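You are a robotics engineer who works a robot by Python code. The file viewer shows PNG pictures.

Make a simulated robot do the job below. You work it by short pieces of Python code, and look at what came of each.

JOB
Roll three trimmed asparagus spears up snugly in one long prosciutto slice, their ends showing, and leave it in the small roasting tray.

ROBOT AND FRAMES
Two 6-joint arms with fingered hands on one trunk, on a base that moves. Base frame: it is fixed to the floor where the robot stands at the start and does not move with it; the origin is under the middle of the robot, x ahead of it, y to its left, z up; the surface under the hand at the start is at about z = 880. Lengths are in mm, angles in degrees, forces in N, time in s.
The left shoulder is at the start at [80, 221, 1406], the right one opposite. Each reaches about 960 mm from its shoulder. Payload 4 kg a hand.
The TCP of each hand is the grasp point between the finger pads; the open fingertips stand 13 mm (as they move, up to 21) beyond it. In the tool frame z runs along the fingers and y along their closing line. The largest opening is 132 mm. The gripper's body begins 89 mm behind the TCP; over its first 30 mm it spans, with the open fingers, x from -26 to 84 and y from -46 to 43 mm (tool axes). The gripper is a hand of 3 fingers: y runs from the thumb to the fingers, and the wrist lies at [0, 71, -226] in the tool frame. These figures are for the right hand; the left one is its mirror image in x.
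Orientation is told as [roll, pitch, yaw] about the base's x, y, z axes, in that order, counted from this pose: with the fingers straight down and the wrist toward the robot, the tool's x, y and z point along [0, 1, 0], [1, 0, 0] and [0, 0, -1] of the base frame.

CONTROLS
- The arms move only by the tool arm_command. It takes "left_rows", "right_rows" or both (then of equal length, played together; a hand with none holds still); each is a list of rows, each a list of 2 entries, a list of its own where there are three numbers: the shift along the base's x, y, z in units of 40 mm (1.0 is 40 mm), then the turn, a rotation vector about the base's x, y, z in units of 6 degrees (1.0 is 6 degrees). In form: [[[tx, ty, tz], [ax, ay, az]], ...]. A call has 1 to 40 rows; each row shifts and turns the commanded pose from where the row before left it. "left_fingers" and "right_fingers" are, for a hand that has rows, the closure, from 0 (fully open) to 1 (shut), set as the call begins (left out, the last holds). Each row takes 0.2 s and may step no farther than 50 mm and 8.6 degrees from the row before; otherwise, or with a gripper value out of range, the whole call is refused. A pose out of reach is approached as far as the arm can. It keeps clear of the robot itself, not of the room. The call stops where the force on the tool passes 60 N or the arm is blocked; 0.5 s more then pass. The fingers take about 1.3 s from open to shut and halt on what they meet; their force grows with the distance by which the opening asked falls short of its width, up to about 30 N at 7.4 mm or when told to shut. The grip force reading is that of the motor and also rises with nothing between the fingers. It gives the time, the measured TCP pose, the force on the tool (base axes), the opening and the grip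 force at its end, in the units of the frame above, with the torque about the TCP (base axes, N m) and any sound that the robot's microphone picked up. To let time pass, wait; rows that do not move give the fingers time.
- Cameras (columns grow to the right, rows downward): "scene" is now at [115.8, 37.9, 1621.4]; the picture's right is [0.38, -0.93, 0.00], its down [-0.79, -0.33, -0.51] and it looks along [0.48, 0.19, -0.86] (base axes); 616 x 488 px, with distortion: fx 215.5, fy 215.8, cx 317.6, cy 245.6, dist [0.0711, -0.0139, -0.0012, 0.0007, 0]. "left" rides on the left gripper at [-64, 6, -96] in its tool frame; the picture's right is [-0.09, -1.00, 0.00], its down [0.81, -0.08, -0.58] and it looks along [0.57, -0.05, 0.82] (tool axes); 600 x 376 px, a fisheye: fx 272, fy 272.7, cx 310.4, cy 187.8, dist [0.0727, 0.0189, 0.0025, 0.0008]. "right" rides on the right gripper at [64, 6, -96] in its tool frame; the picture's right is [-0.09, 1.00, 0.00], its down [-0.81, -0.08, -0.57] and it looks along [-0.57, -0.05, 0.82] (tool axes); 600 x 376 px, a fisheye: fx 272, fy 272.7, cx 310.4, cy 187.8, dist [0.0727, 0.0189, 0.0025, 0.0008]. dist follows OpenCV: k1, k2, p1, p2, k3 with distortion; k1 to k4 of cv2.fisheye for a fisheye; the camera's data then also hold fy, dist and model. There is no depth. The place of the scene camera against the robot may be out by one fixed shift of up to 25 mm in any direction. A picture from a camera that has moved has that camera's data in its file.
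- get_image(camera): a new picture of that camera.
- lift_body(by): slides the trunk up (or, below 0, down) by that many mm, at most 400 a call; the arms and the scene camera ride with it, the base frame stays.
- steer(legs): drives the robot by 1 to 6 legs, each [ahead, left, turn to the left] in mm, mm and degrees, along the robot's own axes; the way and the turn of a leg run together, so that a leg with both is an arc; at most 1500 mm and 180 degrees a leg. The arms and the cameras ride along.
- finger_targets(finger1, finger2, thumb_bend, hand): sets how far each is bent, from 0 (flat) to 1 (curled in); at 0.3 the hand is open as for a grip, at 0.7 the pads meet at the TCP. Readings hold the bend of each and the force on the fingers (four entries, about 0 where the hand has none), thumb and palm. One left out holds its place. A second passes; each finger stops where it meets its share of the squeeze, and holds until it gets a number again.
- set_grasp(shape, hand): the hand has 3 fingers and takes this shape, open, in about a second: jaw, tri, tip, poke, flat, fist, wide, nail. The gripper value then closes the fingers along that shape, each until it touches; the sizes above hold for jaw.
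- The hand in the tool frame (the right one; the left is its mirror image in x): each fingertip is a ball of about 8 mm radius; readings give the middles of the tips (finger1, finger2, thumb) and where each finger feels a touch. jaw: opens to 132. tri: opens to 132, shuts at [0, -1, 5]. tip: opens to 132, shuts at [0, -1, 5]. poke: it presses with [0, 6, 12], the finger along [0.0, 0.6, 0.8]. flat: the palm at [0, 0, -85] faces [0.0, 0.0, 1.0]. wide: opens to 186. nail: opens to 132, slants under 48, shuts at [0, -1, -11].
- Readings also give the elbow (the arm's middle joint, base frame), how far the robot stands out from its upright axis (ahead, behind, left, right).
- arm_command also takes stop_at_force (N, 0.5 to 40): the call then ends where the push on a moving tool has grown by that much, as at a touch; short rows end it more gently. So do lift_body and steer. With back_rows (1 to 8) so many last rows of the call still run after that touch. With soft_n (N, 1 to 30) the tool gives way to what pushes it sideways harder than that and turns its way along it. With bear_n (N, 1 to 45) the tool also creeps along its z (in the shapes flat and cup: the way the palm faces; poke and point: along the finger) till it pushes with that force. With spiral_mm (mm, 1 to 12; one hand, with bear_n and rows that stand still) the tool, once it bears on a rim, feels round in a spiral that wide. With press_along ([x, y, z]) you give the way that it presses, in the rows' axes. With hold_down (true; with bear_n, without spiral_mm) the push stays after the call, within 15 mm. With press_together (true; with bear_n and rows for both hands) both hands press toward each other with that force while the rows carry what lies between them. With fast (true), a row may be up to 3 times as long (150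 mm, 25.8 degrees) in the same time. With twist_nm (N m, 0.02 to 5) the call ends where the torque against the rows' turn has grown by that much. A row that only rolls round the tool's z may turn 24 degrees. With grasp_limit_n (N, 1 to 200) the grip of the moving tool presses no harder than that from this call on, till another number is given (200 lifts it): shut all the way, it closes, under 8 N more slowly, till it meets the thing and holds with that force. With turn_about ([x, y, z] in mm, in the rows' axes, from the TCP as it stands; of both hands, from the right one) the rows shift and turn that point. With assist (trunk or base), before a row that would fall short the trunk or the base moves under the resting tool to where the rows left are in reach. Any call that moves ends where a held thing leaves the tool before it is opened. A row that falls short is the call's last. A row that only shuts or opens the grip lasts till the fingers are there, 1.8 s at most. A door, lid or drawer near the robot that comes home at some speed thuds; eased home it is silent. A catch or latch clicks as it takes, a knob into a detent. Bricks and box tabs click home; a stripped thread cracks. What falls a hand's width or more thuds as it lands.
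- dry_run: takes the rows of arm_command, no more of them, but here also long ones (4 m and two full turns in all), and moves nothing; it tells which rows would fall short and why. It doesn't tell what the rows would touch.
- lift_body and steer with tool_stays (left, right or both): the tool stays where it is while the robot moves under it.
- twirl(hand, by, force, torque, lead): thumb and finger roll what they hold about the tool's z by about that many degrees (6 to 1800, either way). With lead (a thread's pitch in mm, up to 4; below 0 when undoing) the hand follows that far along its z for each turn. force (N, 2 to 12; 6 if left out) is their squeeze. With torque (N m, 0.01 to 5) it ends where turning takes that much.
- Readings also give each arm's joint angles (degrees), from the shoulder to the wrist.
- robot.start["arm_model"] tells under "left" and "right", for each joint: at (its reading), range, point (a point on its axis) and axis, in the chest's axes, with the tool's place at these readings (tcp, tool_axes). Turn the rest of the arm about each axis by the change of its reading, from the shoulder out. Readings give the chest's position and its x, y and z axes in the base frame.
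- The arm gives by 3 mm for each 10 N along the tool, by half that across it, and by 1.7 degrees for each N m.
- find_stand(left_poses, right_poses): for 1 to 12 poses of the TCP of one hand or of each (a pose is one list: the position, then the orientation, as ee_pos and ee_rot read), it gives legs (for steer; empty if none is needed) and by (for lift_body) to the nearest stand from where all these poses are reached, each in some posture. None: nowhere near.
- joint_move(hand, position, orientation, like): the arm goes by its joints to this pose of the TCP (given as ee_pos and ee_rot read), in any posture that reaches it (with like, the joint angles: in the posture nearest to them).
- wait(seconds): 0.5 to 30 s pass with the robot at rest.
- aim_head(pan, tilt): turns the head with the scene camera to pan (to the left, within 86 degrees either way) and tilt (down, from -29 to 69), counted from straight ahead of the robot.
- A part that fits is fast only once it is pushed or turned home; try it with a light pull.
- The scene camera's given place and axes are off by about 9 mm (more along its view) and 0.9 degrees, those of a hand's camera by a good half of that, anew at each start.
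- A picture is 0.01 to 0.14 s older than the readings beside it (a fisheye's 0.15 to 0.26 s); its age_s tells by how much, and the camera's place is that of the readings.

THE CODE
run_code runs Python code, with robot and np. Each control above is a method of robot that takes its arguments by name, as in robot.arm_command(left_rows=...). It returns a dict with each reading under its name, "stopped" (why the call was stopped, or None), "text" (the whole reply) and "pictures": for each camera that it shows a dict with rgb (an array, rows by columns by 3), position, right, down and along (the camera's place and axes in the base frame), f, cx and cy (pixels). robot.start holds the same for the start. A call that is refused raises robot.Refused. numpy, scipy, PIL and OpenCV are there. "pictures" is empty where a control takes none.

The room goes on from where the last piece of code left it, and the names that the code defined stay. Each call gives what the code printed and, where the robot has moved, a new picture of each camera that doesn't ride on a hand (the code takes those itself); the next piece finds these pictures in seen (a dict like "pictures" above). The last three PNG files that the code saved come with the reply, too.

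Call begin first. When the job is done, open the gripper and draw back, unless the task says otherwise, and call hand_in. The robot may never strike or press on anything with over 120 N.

Request:
begin()

```text
The code runs in /workdir/runs/start0.
clock: 0.0
left_ee_pos: [290.0, 850.1, 981.5]
left_ee_rot: [-0.1, 0.0, 0.0]
left_ft_force: [0.1, -0.3, -0.7]
left_torque: [0.01, -0.01, 0.04]
left_width: 131.7
left_finger_force: 0.1
left_shape: jaw
left_bend: [0.3, 0.3, 0.3]
left_finger forces: [0.1, 0.0, 0.0, 0.0, 0.0, 0.1]
left_fingertips: [[-12.1, 74.3, 5.6], [12.2, 73.5, 5.4], [-0.1, -75.1, 3.4]]
left_joint angles: [66.1, 59.3, 0.0, 31.2, -37.5, -105.3, -71.4]
left_elbow: [217.3, 530.5, 1247.5]
right_ee_pos: [618.0, 125.0, 986.2]
right_ee_rot: [0.0, 0.0, 0.0]
right_ft_force: [-0.5, 0.1, 0.2]
right_torque: [0.0, -0.04, 0.01]
right_width: 131.9
right_finger_force: 0.0
right_shape: jaw
right_bend: [0.3, 0.3, 0.3]
right_finger forces: [0.0, 0.1, 0.0, 0.0, 0.0, 0.0]
right_fingertips: [[12.0, 73.7, 5.2], [-11.7, 73.7, 4.6], [0.3, -75.3, 4.2]]
right_joint angles: [-29.6, 69.0, 0.0, 11.6, 20.5, -115.1, 32.5]
right_elbow: [396.1, -39.7, 1308.0]
trunk travel left (down, up): [-659.0, 181.0]
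robot x, y, heading: [-1.3, 0.8, -0.0]
stands out: [754.0, 290.0, 899.0, 314.0]
chest position: [4.2, 3.0, 1407.3]
chest axes: [[1.0, 0.0, -0.0029], [0.0, 1.0, -0.0029], [0.0029, 0.0029, 1.0]]
head pan, tilt: [22.3, 58.8]
at 0 s; pictures: scene
```

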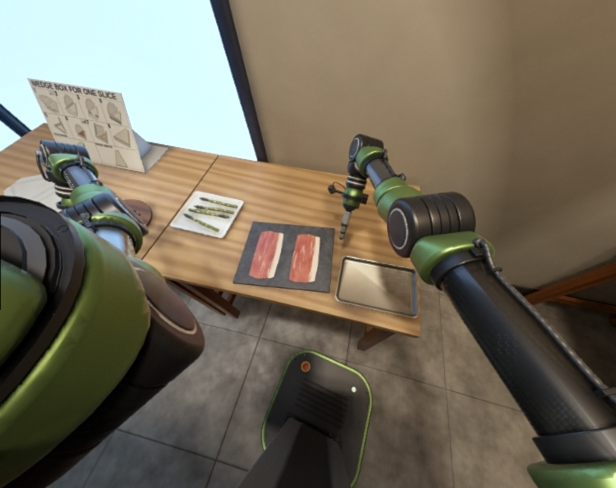

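```python
import numpy as np, cv2
from PIL import Image
print(robot.start.keys())
print(robot.start['arm_model'])
p=robot.start['pictures']['scene']
print({k:v for k,v in p.items() if k!='rgb'})
def save(name,rgb,crop=None,s=1):
    im=Image.fromarray(rgb)
    if crop: im=im.crop(crop)
    if s!=1: im=im.resize((int(im.width*s),int(im.height*s)),Image.LANCZOS)
    im.save(name)
save('a.png',p['rgb'],(150,160,440,350),4)
r=robot.get_image(camera='right'); print(r['text'])
pr=r['pictures']['right']; save('r.png',pr['rgb'],None,2)
l=robot.get_image(camera='left')
pl=l['pictures']['left']; save('l.png',pl['rgb'],None,2)
print({k:v for k,v in pr.items() if k!='rgb'})
```

```text
dict_keys(['stopped', 'text', 'clock', 'left_ee_pos', 'left_ee_rot', 'left_ft_force', 'left_torque', 'left_width', 'left_finger_force', 'left_shape', 'left_bend', 'left_finger forces', 'left_fingertips', 'left_joint angles', 'left_elbow', 'right_ee_pos', 'right_ee_rot', 'right_ft_force', 'right_torque', 'right_width', 'right_finger_force', 'right_shape', 'right_bend', 'right_finger forces', 'right_fingertips', 'right_joint angles', 'right_elbow', 'trunk travel left (down, up)', 'robot x, y, heading', 'stands out', 'chest position', 'chest axes', 'head pan, tilt', 'pictures', 'arm_model'])
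{'left': {'at': [66.1, 59.26, 0.0, 31.18, -37.47, -105.34, -71.43], 'range': [[-107.0, 107.0], [-66.0, 124.0], [0.0, 0.0], [2.0, 147.0], [-164.0, 164.0], [-115.0, 115.0], [-172.0, 172.0]], 'point': [[75.6, 216.5, 104.6], [75.9, 216.8, 1.0], [115.2, 305.4, -56.1], [214.8, 529.7, -156.8], [259.3, 630.1, -193.5], [353.6, 842.7, -190.8], [308.8, 842.9, -244.7]], 'axis': [[-0.0029, -0.0029, 1.0], [0.9143, -0.4051, 0.0015], [0.0, 0.0, 0.0], [0.9143, -0.4051, 0.0015], [-0.4051, -0.9142, -0.0114], [0.7293, -0.3156, -0.6071], [0.6389, -0.0033, 0.7693]], 'slides': [False, False, False, False, False, False, False], 'tcp': [284.0, 843.7, -416.8], 'tool_axes': [[-0.0002, 1.0, 0.0044], [1.0, 0.0002, 0.005], [0.005, 0.0044, -1.0]]}, 'right': {'at': [-29.57, 68.97, 0.0, 11.6, 20.54, -115.12, 32.5], 'range': [[-107.0, 107.0], [-66.0, 124.0], [0.0, 0.0], [2.0, 147.0], [-164.0, 164.0], [-115.0, 115.0], [-172.0, 172.0]], 'point': [[75.6, -225.1, 103.3], [75.9, -224.9, -0.3], [167.3, -172.9, -40.2], [392.5, -45.1, -98.0], [481.1, 5.2, -152.9], [680.8, 118.6, -190.1], [636.0, 118.8, -243.9]], 'axis': [[0.0029, 0.0029, -1.0], [0.4935, -0.8698, -0.001], [0.0, 0.0, 0.0], [0.4935, -0.8698, -0.001], [0.8585, 0.4873, -0.1598], [0.4131, -0.8418, -0.3473], [-0.6395, 0.0033, -0.7688]], 'slides': [False, False, False, False, False, False, False], 'tcp': [611.0, 119.6, -416.0], 'tool_axes': [[-0.0001, 1.0, 0.0045], [1.0, 0.0001, 0.0042], [0.0042, 0.0045, -1.0]]}}
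{'position': array([ 115.8,   37.9, 1621.4]), 'right': array([ 0.3792, -0.9253,  0.0015]), 'down': array([-0.793 , -0.3259, -0.5147]), 'along': array([ 0.4767,  0.1939, -0.8574]), 'f': 215.5, 'cx': 317.6, 'cy': 245.6, 'fy': 215.8, 'dist': array([ 0.0711, -0.0139, -0.0012,  0.0007,  0.    ]), 'model': 'radial', 'age_s': 0.053}
taken
{'position': array([ 622.9,  189.8, 1079.2]), 'right': array([ 9.958e-01, -9.170e-02, -6.000e-04]), 'down': array([-0.0746, -0.8143,  0.5756]), 'along': array([-0.0532, -0.5731, -0.8178]), 'f': 272.0, 'cx': 310.4, 'cy': 187.8, 'fy': 272.7, 'dist': array([0.0727, 0.0189, 0.0025, 0.0008]), 'model': 'fisheye', 'age_s': 0.217}
at 0 s; pictures: a.png, r.png, l.png
```

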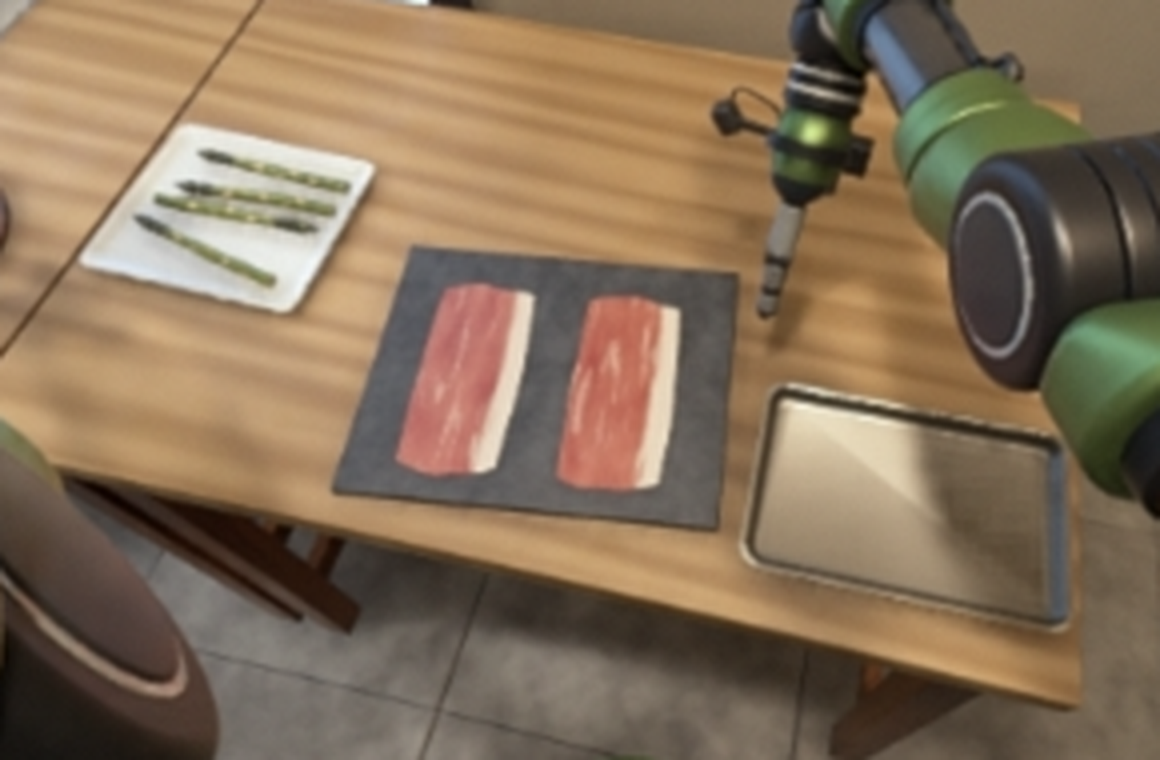

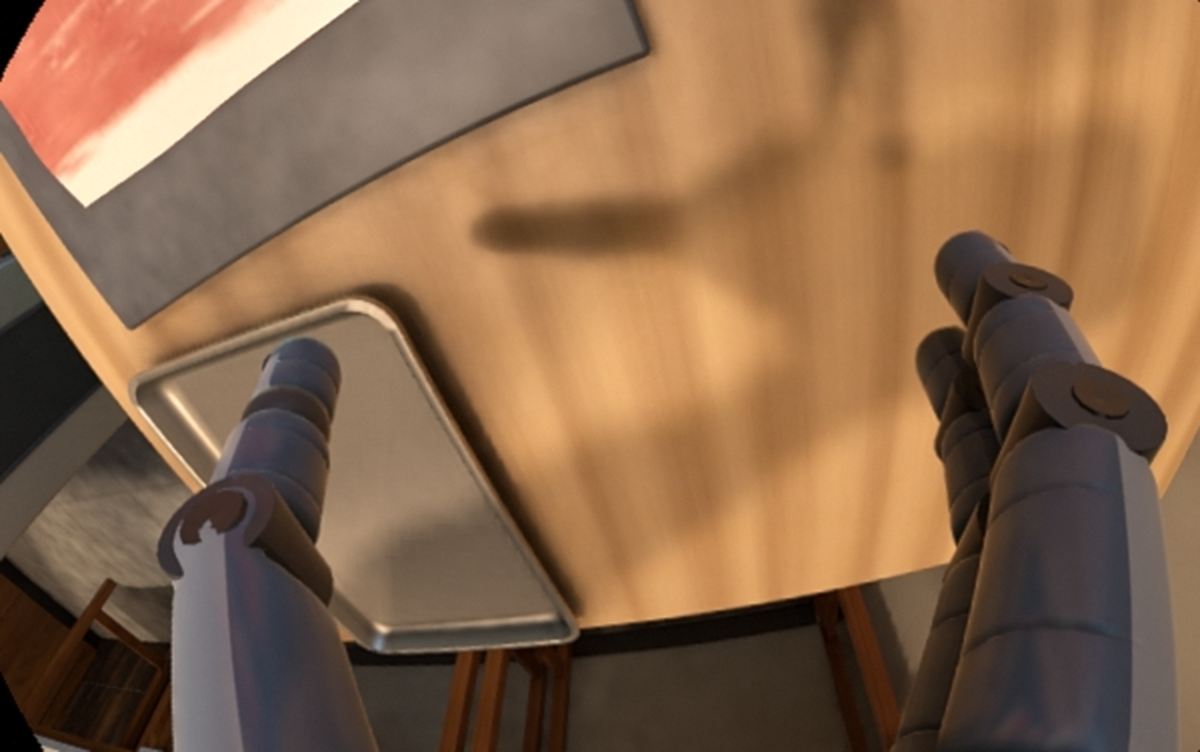

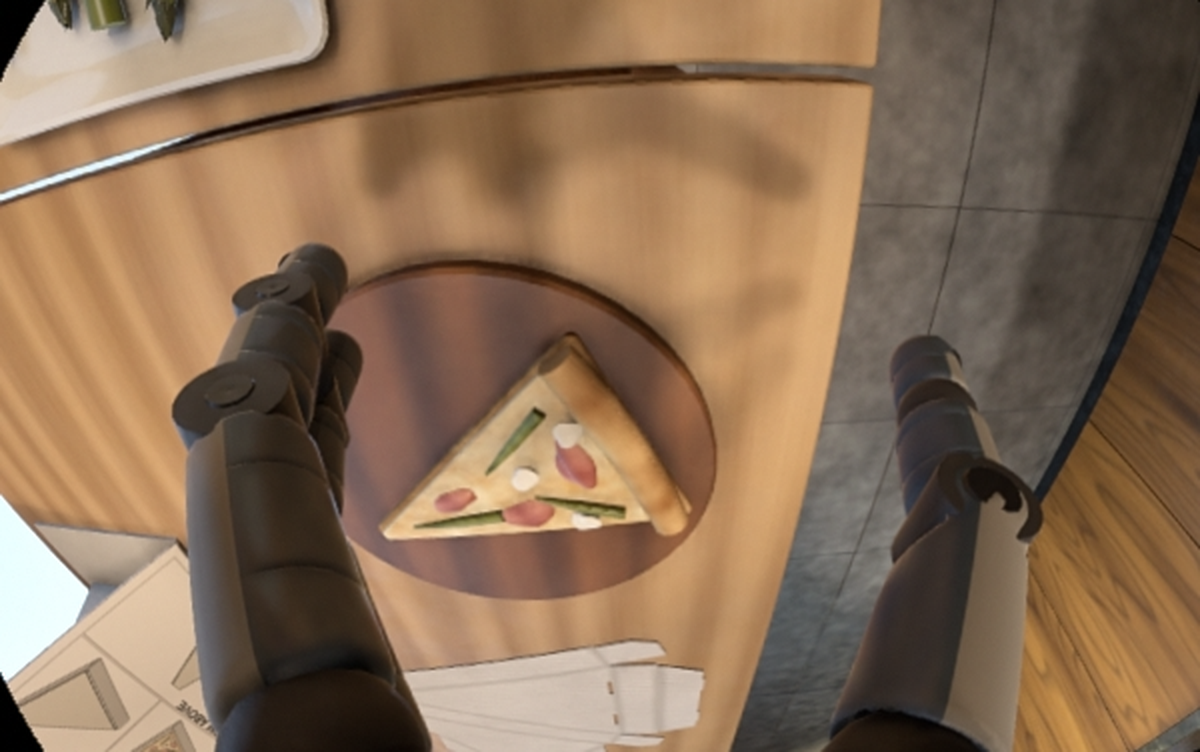

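```python
import datetime
from scipy.spatial.transform import Rotation as Rot
def camR(p): return np.array([p['right'],p['down'],p['along']],float)
def proj(p,P):
    P=np.asarray(P,float).reshape(-1,3)
    X=(P-np.array(p['position']))@camR(p).T
    d=np.array(p['dist'])
    if p['model']=='fisheye':
        r=np.hypot(X[:,0],X[:,1]); th=np.arctan2(r,X[:,2])
        td=th*(1+d[0]*th**2+d[1]*th**4+d[2]*th**6+d[3]*th**8)
        s=td/np.maximum(r,1e-9); u=X[:,0]*s; v=X[:,1]*s
    else:
        x=X[:,0]/X[:,2]; y=X[:,1]/X[:,2]; r2=x*x+y*y
        k=1+d[0]*r2+d[1]*r2**2+d[4]*r2**3
        u=x*k+2*d[2]*x*y+d[3]*(r2+2*x*x); v=y*k+d[2]*(r2+2*y*y)+2*d[3]*x*y
        bad=(X[:,2]<=0)|(r2>4.5); u[bad]=1e3; v[bad]=1e3
    return np.c_[u*p['f']+p['cx'],v*p['fy']+p['cy']]
def ray(p,uv):
    uv=np.asarray(uv,float).reshape(-1,1,2)
    K=np.array([[p['f'],0,p['cx']],[0,p['fy'],p['cy']],[0,0,1]])
    if p['model']=='fisheye':
        x=(uv[:,0,0]-p['cx'])/p['f']; y=(uv[:,0,1]-p['cy'])/p['fy']; td=np.hypot(x,y); th=td.copy(); d=p['dist']
        for _ in range(20):
            f=th*(1+d[0]*th**2+d[1]*th**4+d[2]*th**6+d[3]*th**8)-td
            th-=f/(1+3*d[0]*th**2+5*d[1]*th**4+7*d[2]*th**6+9*d[3]*th**8)
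        s=np.sin(th)/np.maximum(td,1e-9)
        X=np.c_[x*s,y*s,np.cos(th)]
    else:
        n=cv2.undistortPoints(uv,K,np.array(p['dist'])).reshape(-1,2)
        X=np.c_[n,np.ones(len(n))]; X/=np.linalg.norm(X,axis=1)[:,None]
    return X@camR(p)
def hit(p,uv,z):
    d=ray(p,uv); o=np.array(p['position']); t=(z-o[2])/d[:,2]
    return o+d*t[:,None]
def ortho(p,z,x0,x1,y0,y1,s=2,name=None,grid=50):
    # picture: up=+x, left=+y
    H=int((x1-x0)*s); W=int((y1-y0)*s)
    xs=x1-(np.arange(H)+.5)/s; ys=y1-(np.arange(W)+.5)/s
    X,Y=np.meshgrid(xs,ys,indexing='ij')
    uv=proj(p,np.c_[X.ravel(),Y.ravel(),np.full(X.size,z)]).astype(np.float32)
    im=cv2.remap(p['rgb'],uv[:,0].reshape(H,W),uv[:,1].reshape(H,W),cv2.INTER_CUBIC)
    if name:
        o=im.copy()
        if grid:
            ov=o.copy()
            for x in range(int(np.ceil(x0/grid)*grid),int(x1)+1,grid):
                r=int((x1-x)*s); cv2.line(ov,(0,r),(W,r),(0,255,255),1)
            for y in range(int(np.ceil(y0/grid)*grid),int(y1)+1,grid):
                c=int((y1-y)*s); cv2.line(ov,(c,0),(c,H),(0,255,255),1)
            o=cv2.addWeighted(o,.7,ov,.3,0)
            for x in range(int(np.ceil(x0/grid)*grid),int(x1)+1,grid):
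                cv2.putText(o,str(x),(2,int((x1-x)*s)-2),0,.45,(0,255,255),1)
            for y in range(int(np.ceil(y0/grid)*grid),int(y1)+1,grid):
                cv2.putText(o,str(y),(int((y1-y)*s)+2,12),0,.45,(0,255,255),1)
        Image.fromarray(o).save(name)
    return im
ortho(p,880,200,850,-200,800,1.3,'a.png')
ortho(pr,880,300,750,-100,400,2,'b.png')
```

```text
at 0 s; pictures: a.png, b.png
```

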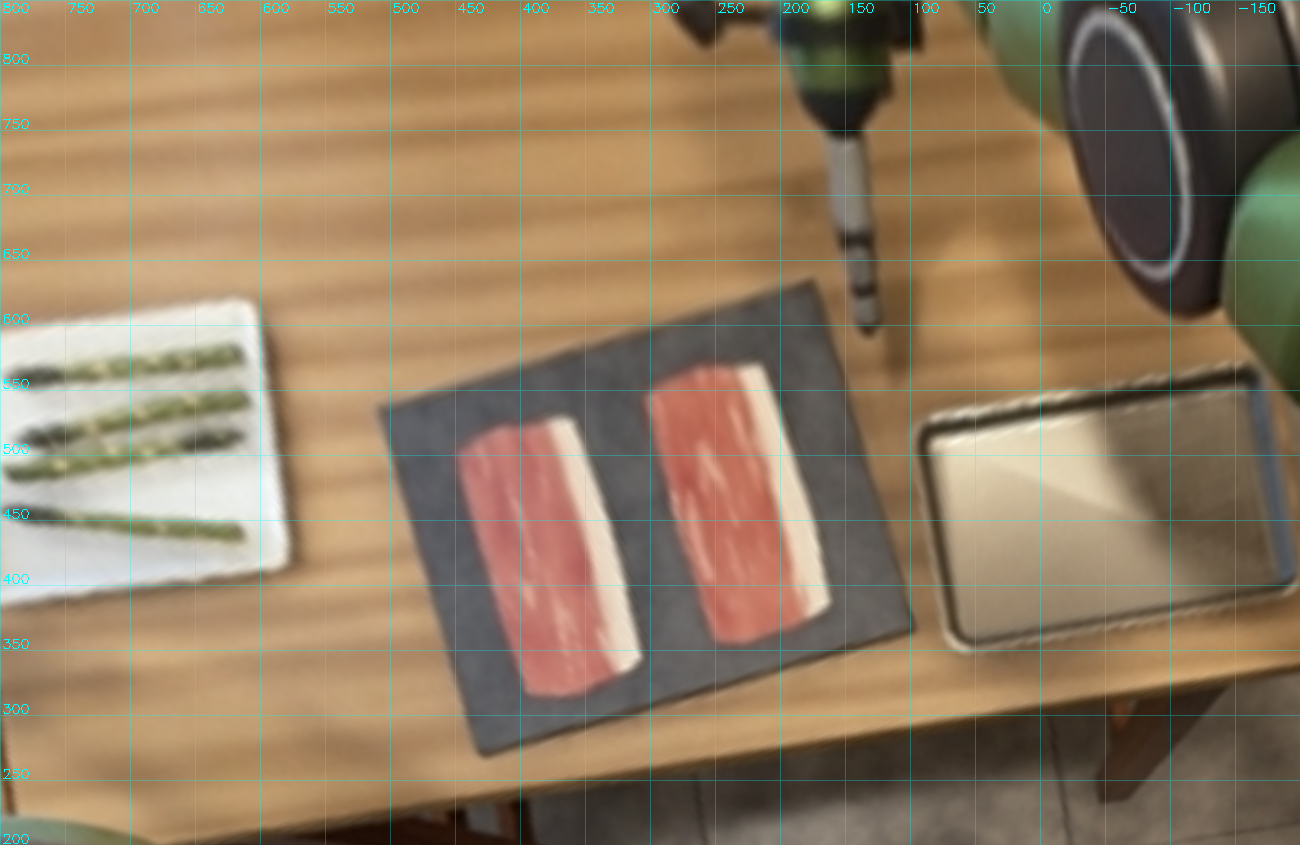

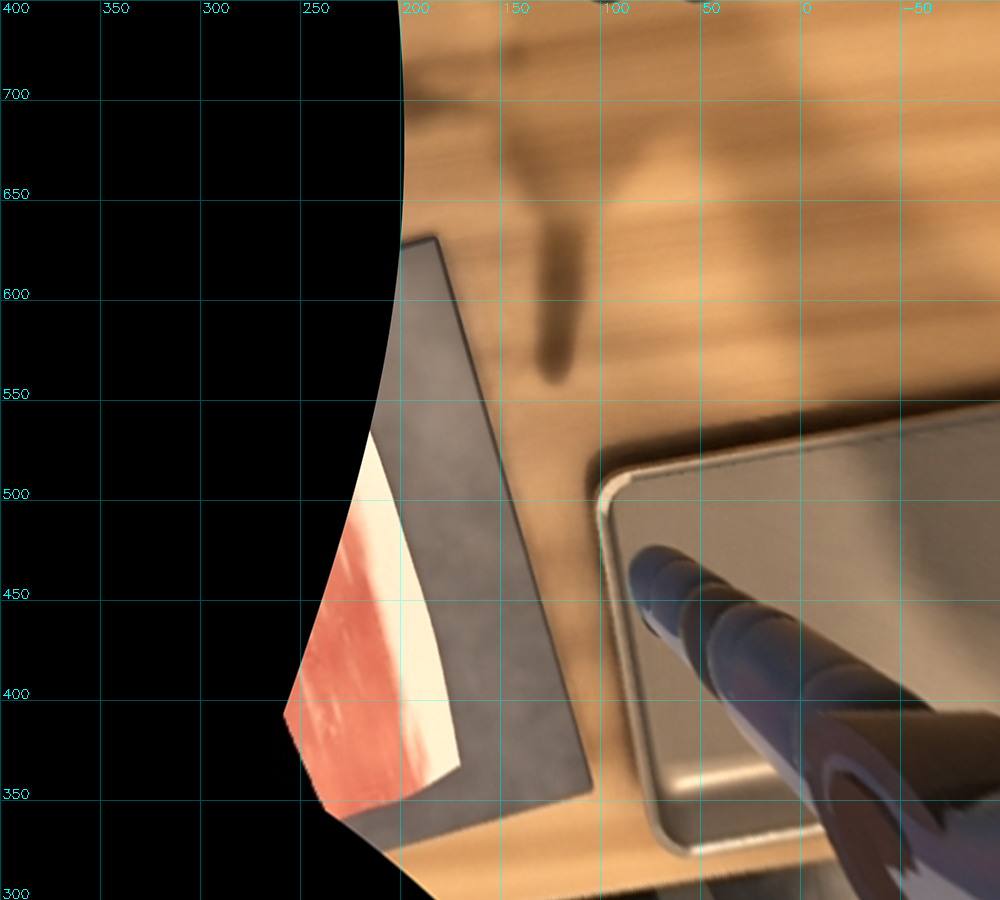

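```python
ortho(p,0,-400,1100,-700,1200,0.65,'a.png',grid=100)
ortho(p,220,-400,900,-600,900,0.7,'b.png',grid=100)
R0=np.array([[0,1,0],[1,0,0],[0,0,-1]],float).T
def rpy2R(rpy): return Rot.from_euler('xyz',rpy,degrees=True).as_matrix()@R0
def R2rpy(R): return Rot.from_matrix(R@R0.T).as_euler('xyz',degrees=True)
S={'last':robot.start}
def upd(r):
    if 'left_ee_pos' in r: S['last']=r
    return r
def pose(h):
    r=S['last']; return np.array(r[h+'_ee_pos'],float), rpy2R(r[h+'_ee_rot'])
AM=robot.start['arm_model']
def fk(h,q,allp=False):
    m=AM[h]; R=np.eye(3); t=np.zeros(3); pts=[]
    for i in range(7):
        a=np.array(m['axis'][i]); pt=np.array(m['point'][i])
        pts.append(R@pt+t)
        if np.linalg.norm(a)<.5: continue
        Ri=Rot.from_rotvec(a/np.linalg.norm(a)*np.radians(q[i]-m['at'][i])).as_matrix()
        t=R@(pt-Ri@pt)+t; R=R@Ri
    out=(R@np.array(m['tcp'])+t, R@np.array(m['tool_axes']).T)
    return out+(pts,) if allp else out
print(fk('right',AM['right']['at']))
print(robot.find_stand(left_poses=[[500,700,900,0,0,10],[380,380,900,0,0,17]],right_poses=[[380,300,900,0,0,17],[540,330,900,0,0,17],[450,-30,900,0,0,10]]))
```

```text
(array([ 611. ,  119.6, -416. ]), array([[-1.0e-04,  1.0e+00,  4.2e-03],
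       [ 1.0e+00,  1.0e-04,  4.5e-03],
       [ 4.5e-03,  4.2e-03, -1.0e+00]]))
{'stopped': None, 'text': 'legs: None\nby: None', 'legs': None, 'by': None, 'pictures': {}}
at 0 s; pictures: scene, a.png, b.png
```

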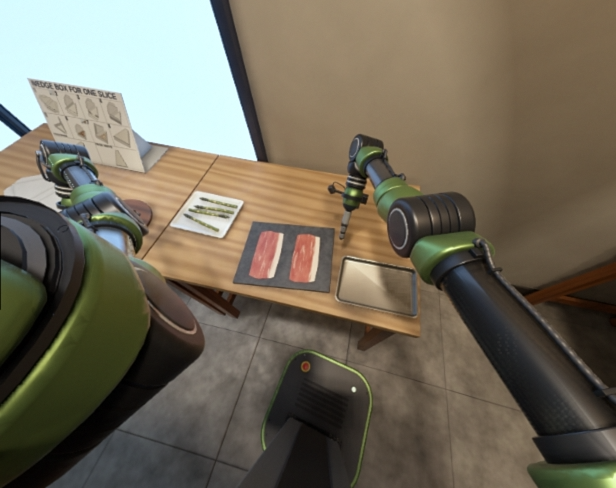

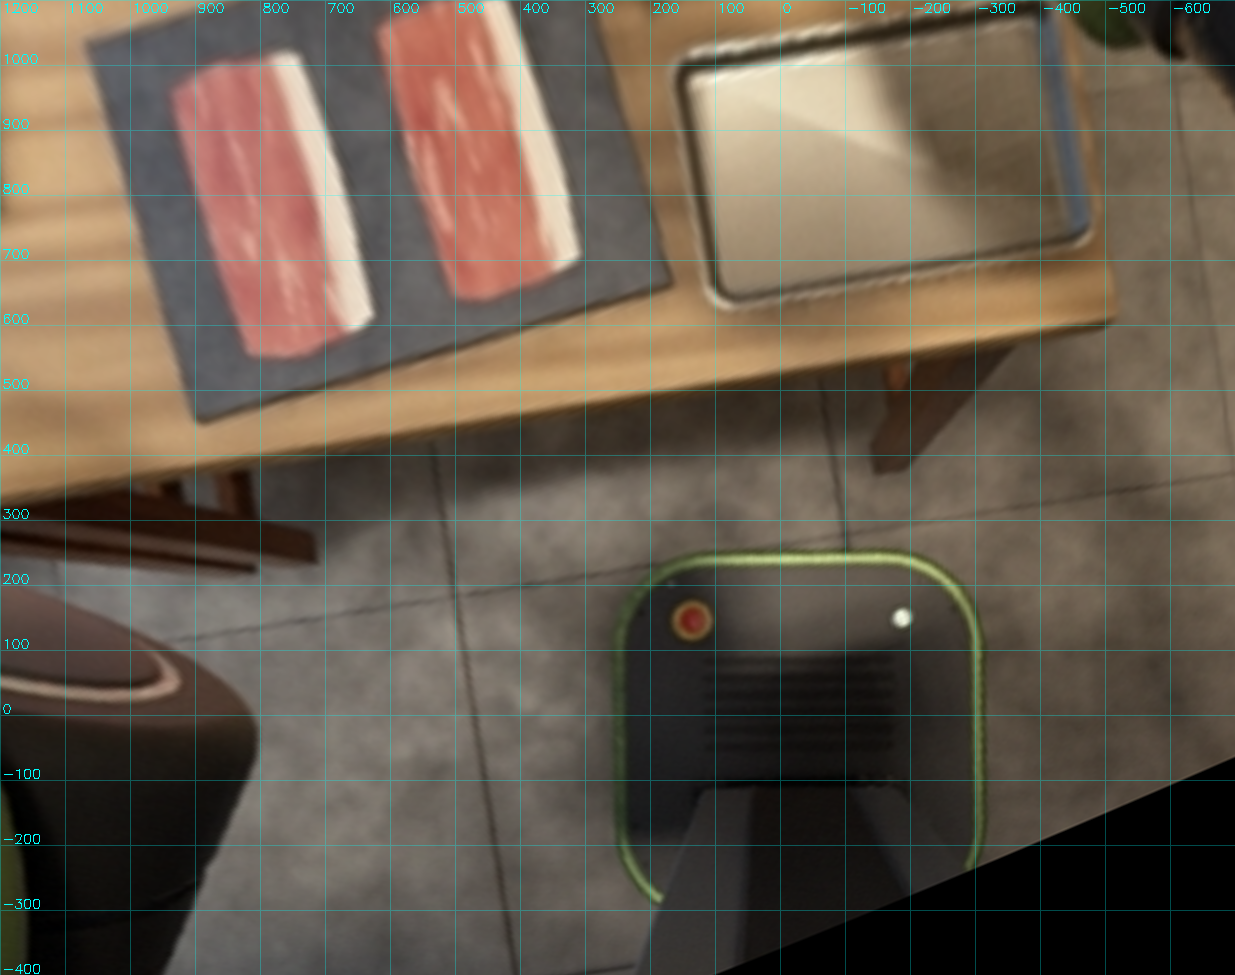

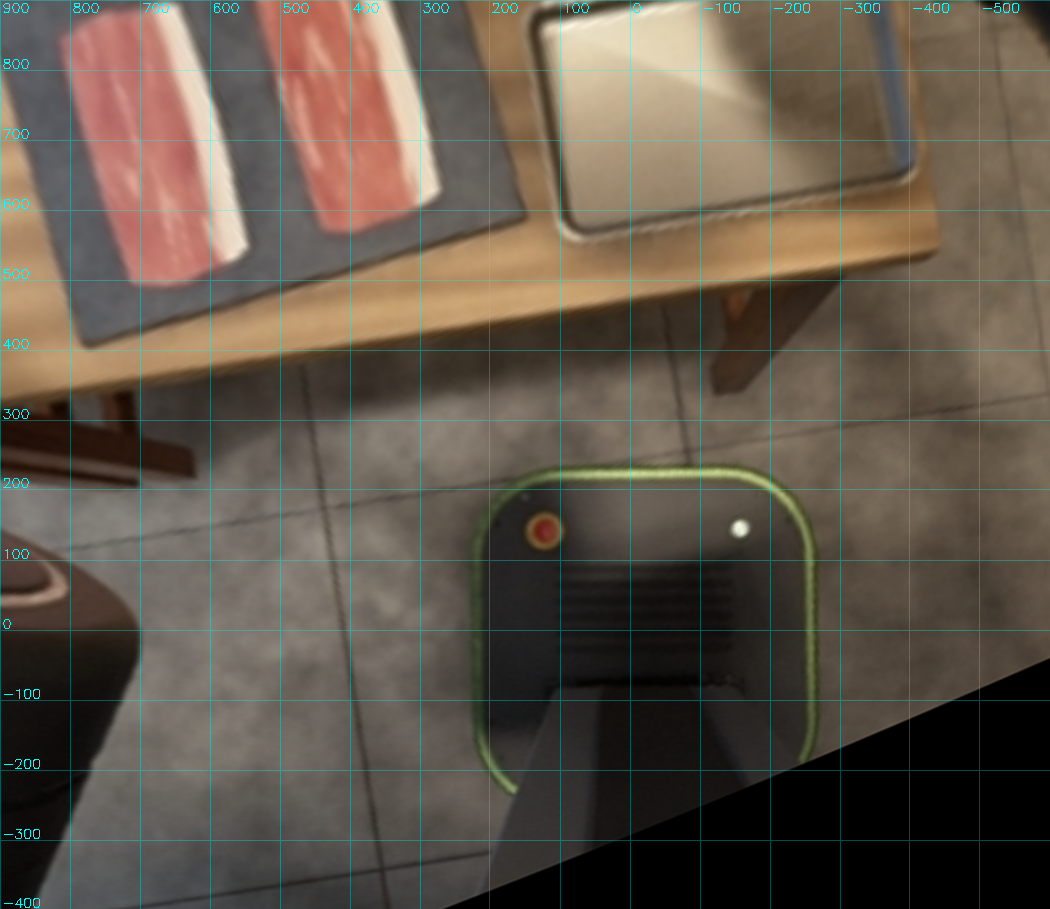

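```python
from scipy.optimize import least_squares
IDX=[0,1,3,4,5,6]
def fkfast(h,q):
    m=AMN[h]; R=np.eye(3); t=np.zeros(3)
    for i in IDX:
        K=m['K'][i]; th=np.radians(q[i]-m['at'][i]); Ri=np.eye(3)+np.sin(th)*K+(1-np.cos(th))*(K@K)
        pt=m['pt'][i]; t=R@(pt-Ri@pt)+t; R=R@Ri
    return R@m['tcp']+t, R@m['Rt']
AMN={}
for h in ['left','right']:
    m=AM[h]; d={'at':m['at'],'pt':np.array(m['point']),'tcp':np.array(m['tcp']),'K':{}}
    U,_,V=np.linalg.svd(np.array(m['tool_axes']).T); d['Rt']=U@V
    for i in IDX:
        a=np.array(m['axis'][i]); a/=np.linalg.norm(a); d['K'][i]=np.array([[0,-a[2],a[1]],[a[2],0,-a[0]],[-a[1],a[0],0]])
    d['lo']=np.array([m['range'][i][0] for i in IDX]); d['hi']=np.array([m['range'][i][1] for i in IDX])
    AMN[h]=d
def full(x): return np.array([x[0],x[1],0,x[2],x[3],x[4],x[5]])
def ik(h,P,R,stand,q0=None,free=False):
    # stand=(x,y,heading,chest z)
    Rb=Rot.from_euler('z',stand[2],degrees=True).as_matrix()
    c=np.array([stand[0],stand[1],stand[3]])+Rb@np.array([5.5,2.2,0])
    Pc=Rb.T@(np.array(P,float)-c); Rc=Rb.T@R
    m=AMN[h]
    def f(x):
        p_,R_=fkfast(h,full(x)); return np.r_[p_-Pc,Rot.from_matrix(R_@Rc.T).as_rotvec()*300]
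    x0=np.array(q0)[IDX] if q0 is not None else np.array([0,50,50,0,-90,0.])
    if free: s=least_squares(f,x0,method='lm')
    else: s=least_squares(f,np.clip(x0,m['lo']+.1,m['hi']-.1),bounds=(m['lo'],m['hi']))
    x=s.x; marg=np.minimum(x-m['lo'],m['hi']-x).min()
    return full(x).round(0),round(float(np.linalg.norm(s.fun)),1),round(marg)
for cz in [1307,1407,1500,1580]:
    print('cz',cz)
    for d in [330,400,470,540,610]:
        print(d,[ik('right',[d,y,895],rpy2R([0,0,0]),(0,0,0,cz),free=True) for y in (-60,60)])
```

```text
cz 1307
330 [(array([ -27.,    4.,    0.,  124.,   51., -158.,   70.]), 0.0, -43), (array([ -42.,   14.,    0.,  112., -129., -213., -100.]), 0.0, -98)]
400 [(array([ -23.,   13.,    0.,  113., -138., -201., -122.]), 0.0, -86), (array([ -36.,   21.,    0.,  101.,   45., -148.,   70.]), 0.0, -33)]
470 [(array([ -19.,   22.,    0.,  100.,   32., -157.,   45.]), 0.0, -42), (array([ -32.,   29.,    0.,   88.,   38., -147.,   58.]), 0.0, -32)]
540 [(array([ -17.,   31.,    0.,   84.,   24., -152.,   35.]), 0.0, -37), (array([ -28.,   39.,    0.,   71.,   30., -143.,   47.]), 0.0, -28)]
610 [(array([ -15.,   43.,    0.,   64.,   17., -145.,   26.]), 0.0, -30), (array([ -25.,   52.,    0.,   47.,   22., -134.,   36.]), 0.0, -19)]
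cz 1407
330 [(array([ -27.,   -2.,    0.,  113.,   30., -144.,   46.]), 0.0, -29), (array([ -42.,    8.,    0.,  101.,   37., -135.,   63.]), 0.0, -20)]
400 [(array([ -23.,    7.,    0.,  102.,   25., -145.,   39.]), 0.0, -30), (array([ -36.,   16.,    0.,   90.,   33., -136.,   54.]), 0.0, -21)]
470 [(array([ -19.,   17.,    0.,   89.,   21., -143.,   32.]), 0.0, -28), (array([ -32.,   26.,    0.,   76.,   28., -134.,   46.]), 0.0, -19)]
540 [(array([ -17.,   28.,    0.,   73.,   16., -138.,   26.]), 0.0, -23), (array([ -28.,   37.,    0.,   58.,   23., -129.,   37.]), 0.0, -14)]
610 [(array([ -15.,   42.,    0.,   49.,   12., -129.,   20.]), 0.0, -14), (array([ -25.,   61.,    0.,   12.,   17., -109.,   26.]), 0.6, 6)]
cz 1500
330 [(array([ -27.,   -4.,    0.,  100.,   22., -130.,   36.]), 0.0, -15), (array([ -42.,    7.,    0.,   88.,   30., -123.,   52.]), 0.0, -8)]
400 [(array([ -23.,    6.,    0.,   88.,   19., -131.,   30.]), 0.0, -16), (array([ -36.,   15.,    0.,   76., -333., -123., -316.]), 0.0, -169)]
470 [(array([ -19.,   17.,    0.,   74.,   16., -128.,   25.]), 0.0, -13), (array([ -32.,   26.,    0.,   60.,   23., -120.,   37.]), 0.0, -5)]
540 [(array([ -17.,   29.,    0.,   55.,   13., -123.,   20.]), 0.0, -8), (array([ -28.,   42.,    0.,   32.,   19., -110.,   29.]), 0.0, 5)]
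610 [(array([ -15.,   53.,    0.,   12.,   10., -103.,   14.]), 5.2, 10), (array([-25.,  54.,   0.,  12.,  16., -99.,  23.]), 33.8, 10)]
cz 1580
330 [(array([ -27.,   -2.,    0.,   84.,   19., -118.,   30.]), 0.0, -3), (array([ -42.,    9.,    0.,   71.,   27., -110.,   44.]), 0.0, 5)]
400 [(array([ -23.,    8.,    0.,   72.,  376., -117.,  385.]), 0.0, -213), (array([ -36.,   19.,    0.,   58.,  384., -109.,  397.]), 0.0, -225)]
470 [(array([ -19.,   20.,    0.,   56.,   13., -114.,   21.]), 0.0, 1), (array([ -32.,   33.,    0.,   34.,   20., -102.,   30.]), 0.0, 13)]
540 [(array([-17.,  41.,   0.,  20.,  11., -99.,  15.]), 0.0, 16), (array([-28.,  46.,   0.,  12.,  18., -92.,  23.]), 28.0, 10)]
610 [(array([-15.,  47.,   0.,  12.,  10., -94.,  13.]), 41.4, 10), (array([-25.,  48.,   0.,  12.,  16., -90.,  21.]), 68.9, 10)]
at 0 s; pictures: none, as the robot has not moved
```

```python
def ikall(h,P,R,stand):
    sols=[]
    for s in [[0,40,60,0,-80,0],[0,40,60,0,80,0],[0,40,60,90,-60,90],[0,40,60,-90,-60,-90],[0,40,60,90,60,-90],[0,40,60,-90,60,90],[0,40,60,0,-40,160],[0,40,60,0,-40,-160],[0,40,60,150,60,0],[0,40,60,-150,60,0]]:
        q,e,mg=ik(h,P,R,stand,q0=full(s),free=True)
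        if e>1: continue
        q=(q+180)%360-180
        m=AMN[h]; x=q[IDX]; mg=np.minimum(x-m['lo'],m['hi']-x).min()
        if not any(np.abs(q-a[0]).max()<3 for a in sols): sols.append((q,mg))
    sols.sort(key=lambda a:-a[1])
    return sols
for cz in [1407,1530]:
  for yaw in range(-180,180,30):
    s=ikall('right',[450,0,895],rpy2R([0,0,yaw]),(0,0,0,cz))
    print(cz,yaw,[(list(a[0][IDX].astype(int)),int(a[1])) for a in s[:2]].__repr__().replace('np.int64','').replace('(','').replace(')',''))
```

```text
1407 -180 [[-37, 0, 111, -23, -78, -145], 27, [-37, 0, 111, 157, 78, 35], 7]
1407 -150 [[-31, -2, 113, -1, -71, -179], -7, [-31, -2, 113, 179, 71, 1], -15]
1407 -120 [[-26, 0, 111, 22, -78, 148], 24, [-26, 0, 111, -158, 77, -32], 6]
1407 -90 [[-22, 4, 106, 36, -92, 120], 23, [-22, 4, 106, -144, 92, -60], 20]
1407 -60 [[-22, 9, 100, 42, -110, 97], 5, [-22, 9, 100, -138, 110, -83], 5]
1407 -30 [[-23, 14, 93, 40, -127, 73], -12, [-23, 14, 93, -140, 127, -107], -12]
1407 0 [[-27, 18, 88, 27, -140, 42], -25, [-27, 18, 88, -153, 140, -138], -25]
1407 30 [[-31, 19, 86, 1, -145, 2], -30, [-31, 19, 86, -179, 145, -178], -30]
1407 60 [[-35, 18, 88, -25, -140, -40], -25, [-35, 18, 88, 155, 140, 140], -25]
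1407 90 [[-39, 15, 92, -40, -128, -71], -13, [-39, 15, 92, 140, 128, 109], -13]
1407 120 [[-40, 10, 99, -43, -111, -95], 4, [-40, 10, 99, 137, 111, 85], 4]
1407 150 [[-40, 4, 106, -37, -94, -118], 21, [-40, 4, 106, 143, 94, 62], 21]
1530 -180 [[-37, -2, 92, -26, -60, -136], 36, [-37, -2, 92, 154, 60, 44], 10]
1530 -150 [[-31, -3, 94, -1, -51, -178], -6, [-31, -3, 94, 179, 51, 2], -15]
1530 -120 [[-26, -2, 92, 25, -59, 139], 33, [-26, -2, 92, -155, 59, -41], 9]
1530 -90 [[-22, 3, 87, 38, -76, 108], 39, [-22, 3, 87, -142, 76, -72], 22]
1530 -60 [[-22, 8, 80, 40, -95, 83], 20, [-22, 8, 80, -140, 95, -97], 20]
1530 -30 [[-23, 14, 73, 33, -110, 59], 5, [-23, 14, 73, -147, 110, -121], 5]
1530 0 [[-27, 18, 67, 20, -121, 32], -6, [-27, 18, 67, -160, 121, -148], -6]
1530 30 [[-31, 20, 65, 1, -125, 1], -10, [-31, 20, 65, -179, 125, -179], -15]
1530 60 [[-35, 18, 67, -19, -121, -29], -6, [-35, 18, 67, 161, 121, 151], -6]
1530 90 [[-38, 14, 72, -33, -111, -57], 4, [-39, 14, 72, 147, 111, 123], 4]
1530 120 [[-40, 9, 80, -39, -96, -81], 19, [-40, 9, 80, 141, 96, 99], 19]
1530 150 [[-40, 3, 87, -38, -77, -106], 38, [-40, 3, 87, 142, 77, 74], 22]
at 0 s; pictures: none, as the robot has not moved
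```

```python
def brief(r,hs=('left','right')):
    for h in hs:
        print(h,'pos',r[h+'_ee_pos'],'rot',r[h+'_ee_rot'],'F',r[h+'_ft_force'],'w',r[h+'_width'],'gf',r[h+'_finger_force'],'q',[round(a) for a in r[h+'_joint angles']])
    if r.get('stopped'): print('STOPPED:',r['stopped'])
r=upd(robot.lift_body(by=120)); print(r['text'])
r=upd(robot.aim_head(pan=75,tilt=45))
save('a.png',robot.get_image(camera='scene')['pictures']['scene']['rgb'],None,1.5)
r=upd(robot.aim_head(pan=30,tilt=58))
```

```text
clock: 2.1
left_ee_pos: [290.4, 849.7, 1101.8]
left_ee_rot: [-0.1, 0.1, 0.0]
left_ft_force: [0.4, 1.2, 0.7]
left_torque: [0.02, 0.0, 0.0]
left_width: 131.7
left_finger_force: 0.1
left_shape: jaw
left_bend: [0.3, 0.3, 0.3]
left_finger forces: [0.1, 0.1, 0.1, 0.1, 0.0, 0.0]
left_fingertips: [[-12.1, 74.3, 5.6], [12.2, 73.5, 5.4], [-0.1, -75.1, 3.4]]
left_joint angles: [66.1, 59.6, 0.0, 30.8, -37.5, -105.4, -71.5]
left_elbow: [217.4, 534.3, 1368.4]
right_ee_pos: [617.2, 125.7, 1104.1]
right_ee_rot: [-0.1, 0.1, 0.0]
right_ft_force: [0.2, -0.6, -0.1]
right_torque: [0.0, 0.01, -0.01]
right_width: 131.9
right_finger_force: 0.2
right_shape: jaw
right_bend: [0.3, 0.3, 0.3]
right_finger forces: [0.0, 0.0, 0.0, 0.1, 0.0, 0.1]
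right_fingertips: [[12.0, 73.7, 5.2], [-11.7, 73.7, 4.6], [0.3, -75.3, 4.2]]
right_joint angles: [-29.6, 69.1, 0.0, 11.6, 20.6, -115.4, 32.6]
right_elbow: [395.0, -41.0, 1427.6]
trunk travel left (down, up): [-779.0, 61.0]
robot x, y, heading: [-1.3, 0.8, -0.0]
stands out: [755.0, 290.0, 900.0, 314.0]
chest position: [5.2, 4.4, 1523.9]
chest axes: [[1.0, 0.0, -0.0031], [0.0, 1.0, -0.003], [0.0031, 0.003, 1.0]]
head pan, tilt: [22.3, 58.8]
at 5 s; pictures: scene, a.png
```

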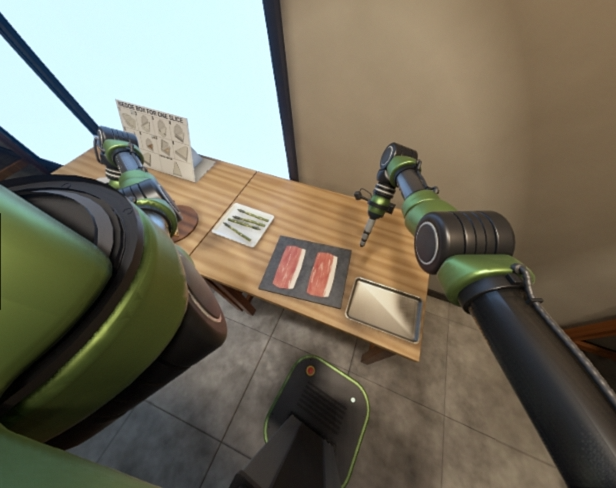

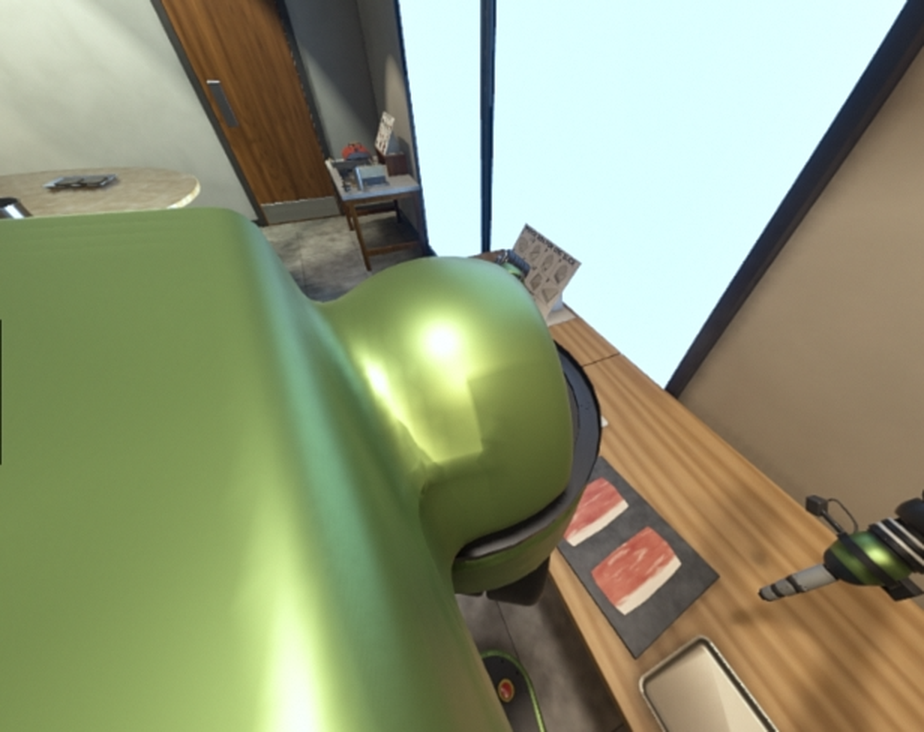

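```python
def mkrows(P0,Ra,P1,Rb,step=30,astep=6,n=None):
    d=np.array(P1,float)-P0; rv=Rot.from_matrix(Rb@Ra.T).as_rotvec(degrees=True)
    if n is None: n=max(1,int(np.ceil(max(np.linalg.norm(d)/step,np.linalg.norm(rv)/astep))))
    return [[list(map(float,d/n/40)),list(map(float,rv/n/6))] for _ in range(n)]
def toR(o,Rcur):
    if o is None: return Rcur
    o=np.array(o,float)
    return o if o.shape==(3,3) else rpy2R(o)
def go(h,P=None,o=None,d=None,step=30,astep=6,f=None,n=None,q=True,**kw):
    P0,Ra=pose(h)
    P1=P0 if P is None else np.array(P,float)
    if d is not None: P1=P1+np.array(d,float)
    rows=mkrows(P0,Ra,P1,toR(o,Ra),step,astep,n)
    while rows:
        a={h+'_rows':rows[:40]}; rows=rows[40:]
        if f is not None: a[h+'_fingers']=float(f)
        r=upd(robot.arm_command(**a,**kw))
        if r['stopped']: break
    if q: brief(r,[h])
    return r
def dry(h,P=None,o=None,d=None):
    P0,Ra=pose(h); P1=P0 if P is None else np.array(P,float)
    if d is not None: P1=P1+np.array(d,float)
    print(robot.dry_run(**{h+'_rows':mkrows(P0,Ra,P1,toR(o,Ra),45,8)})['text'])
def pic(c): return robot.get_image(camera=c)['pictures'][c]
dry('left',[430,600,1100],[0,0,50])
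go('left',[430,600,1100],[0,0,50])
go('right',[560,-100,1100],[0,0,-30])
r=upd(robot.steer(legs=[[-20,200,0],[0,0,17]])); brief(r); print(r['robot x, y, heading'])
r=upd(robot.aim_head(pan=0,tilt=60))
```

```text
left hand would fall short: row 2, 3, 4, 5, 6, 7 (row 2: joint 5 at its end (1 is at the shoulder); short by 41.0 mm and 7.0 degrees; no clear posture reaches the last pose from here; with assist the robot looks for a place from which the rows are in reach)
left fingertips at the last pose, as now bent (base frame): [[486.0, 645.0, 1097.0], [468.0, 661.0, 1097.0], [381.0, 539.0, 1098.0]]
left pos [310.4, 813.2, 1101.9] rot [-0.3, 0.1, 7.2] F [-0.5, 0.0, 0.4] w 131.7 gf 0.0 q [64, 54, 0, 43, -36, -116, -67]
right pos [616.0, 120.0, 1105.9] rot [-0.3, 0.4, -0.5] F [-1.1, 0.0, 0.0] w 131.9 gf 0.2 q [-29, 74, 0, 0, 20, -110, 31]
left pos [35.5, 1068.5, 1102.1] rot [-0.1, 0.2, 24.5] F [0.1, -0.1, 0.4] w 131.7 gf 0.0 q [64, 54, 0, 43, -36, -116, -67]
right pos [532.5, 496.9, 1105.5] rot [-0.3, 0.3, 16.7] F [0.1, 0.0, 0.7] w 131.9 gf 0.1 q [-29, 75, 0, 0, 20, -110, 30]
[-20.4, 201.7, 17.2]
at 12 s; pictures: scene
```

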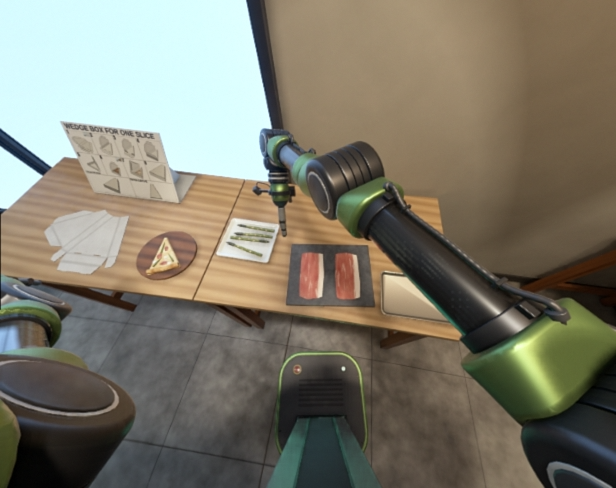

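```python
def stand():
    r=S['last']; x,y,hd=r['robot x, y, heading']; return (x,y,hd,r['chest position'][2])
def show(h,P,o,st=None):
    s=ikall(h,P,toR(o,None),st or stand())
    print(h,np.round(P),np.round(o if np.ndim(o)==1 else R2rpy(o)),[([int(b) for b in a[0]],int(a[1])) for a in s[:3]])
    return s
print(stand())
for yaw in (197,170,-73,107):
    show('right',[440,220,1000],[0,0,yaw]); show('right',[440,220,895],[0,0,yaw])
for yaw in (197,220,107):
    show('left',[500,720,1000],[0,0,yaw]); show('left',[500,700,895],[0,0,yaw]); show('left',[400,380,895],[0,0,yaw])
```

```text
(-20.4, 201.6, 17.2, 1522.9)
right [ 440  220 1000] [  0   0 197] [([-20, -10, 0, 119, -13, -72, -161], 11), ([-20, -10, 0, 119, 167, 72, 20], -3)]
right [440 220 895] [  0   0 197] [([-19, -11, 0, 103, -15, -55, -156], 16), ([-19, -11, 0, 103, 165, 55, 24], -1), ([161, -86, 0, 103, -165, 56, -173], -54)]
right [ 440  220 1000] [  0   0 170] [([-24, -7, 0, 116, -31, -83, -132], 31), ([-24, -7, 0, 116, 149, 83, 48], 15), ([-24, 91, 0, -92, -129, -41, 1], -94)]
right [440 220 895] [  0   0 170] [([-24, -8, 0, 100, -33, -68, -123], 47), ([-24, -8, 0, 100, 147, 68, 57], 17), ([-24, 75, 0, -76, 51, 40, -179], -78)]
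right [ 440  220 1000] [  0   0 -73] [([-5, -1, 0, 111, 41, -102, 107], 13), ([-5, -1, 0, 111, -139, 102, -73], 13)]
right [440 220 895] [  0   0 -73] [([-5, -3, 0, 94, 40, -88, 95], 27), ([-5, -3, 0, 94, -140, 88, -85], 24), ([-5, 75, 0, -70, 89, -40, 8], -72)]
right [ 440  220 1000] [  0   0 107] [([-26, 4, 0, 104, -42, -121, -83], -6), ([-26, 4, 0, 104, 138, 121, 97], -6), ([-26, 91, 0, -80, -54, -46, -14], -82)]
right [440 220 895] [  0   0 107] [([-26, 3, 0, 88, -37, -107, -71], 8), ([-26, 3, 0, 88, 143, 107, 109], 8), ([-26, 75, 0, -64, -54, -46, -15], -66)]
left [ 500  720 1000] [  0   0 197] [([14, 21, 0, 81, 10, -64, 165], 7), ([14, 21, 0, 81, -170, 64, -15], -6), ([14, 87, 0, -57, -44, 13, -147], -59)]
left [500 700 895] [  0   0 197] [([12, 20, 0, 65, 11, -47, 163], 9), ([12, 20, 0, 65, -169, 47, -17], -5), ([12, 71, 0, -41, 141, -12, 29], -43)]
left [400 380 895] [  0   0 197] [([-30, -5, 0, 97, -22, -58, -144], 28), ([-30, -5, 0, 97, 158, 58, 36], 6)]
left [ 500  720 1000] [  0   0 220] [([11, 21, 0, 81, -9, -64, -167], 5), ([11, 21, 0, 82, 171, 64, 13], -7), ([11, 87, 0, -57, -141, -12, -29], -59)]
left [500 700 895] [  0   0 220] [([9, 20, 0, 65, -12, -47, -160], 12), ([9, 20, 0, 65, 168, 47, 20], -4), ([9, 71, 0, -41, -136, -13, -33], -43)]
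left [400 380 895] [  0   0 220] [([-33, -2, 0, 94, -34, -70, -118], 45), ([-33, -2, 0, 94, 146, 71, 62], 18), ([-33, 75, 0, -70, -118, -37, -7], -72)]
left [ 500  720 1000] [  0   0 107] [([19, 37, 0, 55, 39, -104, 77], 11), ([19, 37, 0, 55, -141, 104, -103], 11), ([19, 78, 0, -31, 41, -69, 48], -33)]
left [500 700 895] [  0   0 107] [([17, 42, 0, 28, 38, -85, 64], 26), ([17, 42, 0, 28, -142, 85, -116], 22), ([17, 57, 0, -4, 40, -73, 54], -6)]
left [400 380 895] [  0   0 107] [([-16, 1, 0, 91, 39, -81, 103], 34), ([-16, 1, 0, 91, -141, 81, -77], 23), ([-16, 75, 0, -66, 95, -39, 14], -68)]
at 12 s; pictures: none, as the robot has not moved
```

```python
def jm(h,P,o,like=None):
    R=toR(o,None)
    if like is None: like=ikall(h,P,R,stand())[0][0]
    r=upd(robot.joint_move(hand=h,position=[float(a) for a in P],orientation=[float(a) for a in R2rpy(R)],like=[float(a) for a in like])); brief(r,[h]); return r
jm('right',[450,200,1060],[0,0,197],[-20,-10,0,119,-13,-72,-161])
jm('left',[490,760,1060],[0,0,190],[14,21,0,81,10,-64,160])
pr=pic('right'); pl=pic('left')
save('r.png',pr['rgb'],None,2); save('l.png',pl['rgb'],None,2)
```

```text
right pos [450.4, 200.3, 1061.1] rot [0.0, 0.2, -163.0] F [-0.2, 0.0, -0.6] w 131.9 gf 0.0 q [-15, -7, 0, 128, -10, -81, -167]
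left pos [490.8, 759.8, 1059.2] rot [0.0, -0.2, -170.1] F [-0.5, 0.1, 0.2] w 131.7 gf 0.1 q [19, 26, 0, 85, 17, -75, 155]
at 22 s; pictures: scene, r.png, l.png
```

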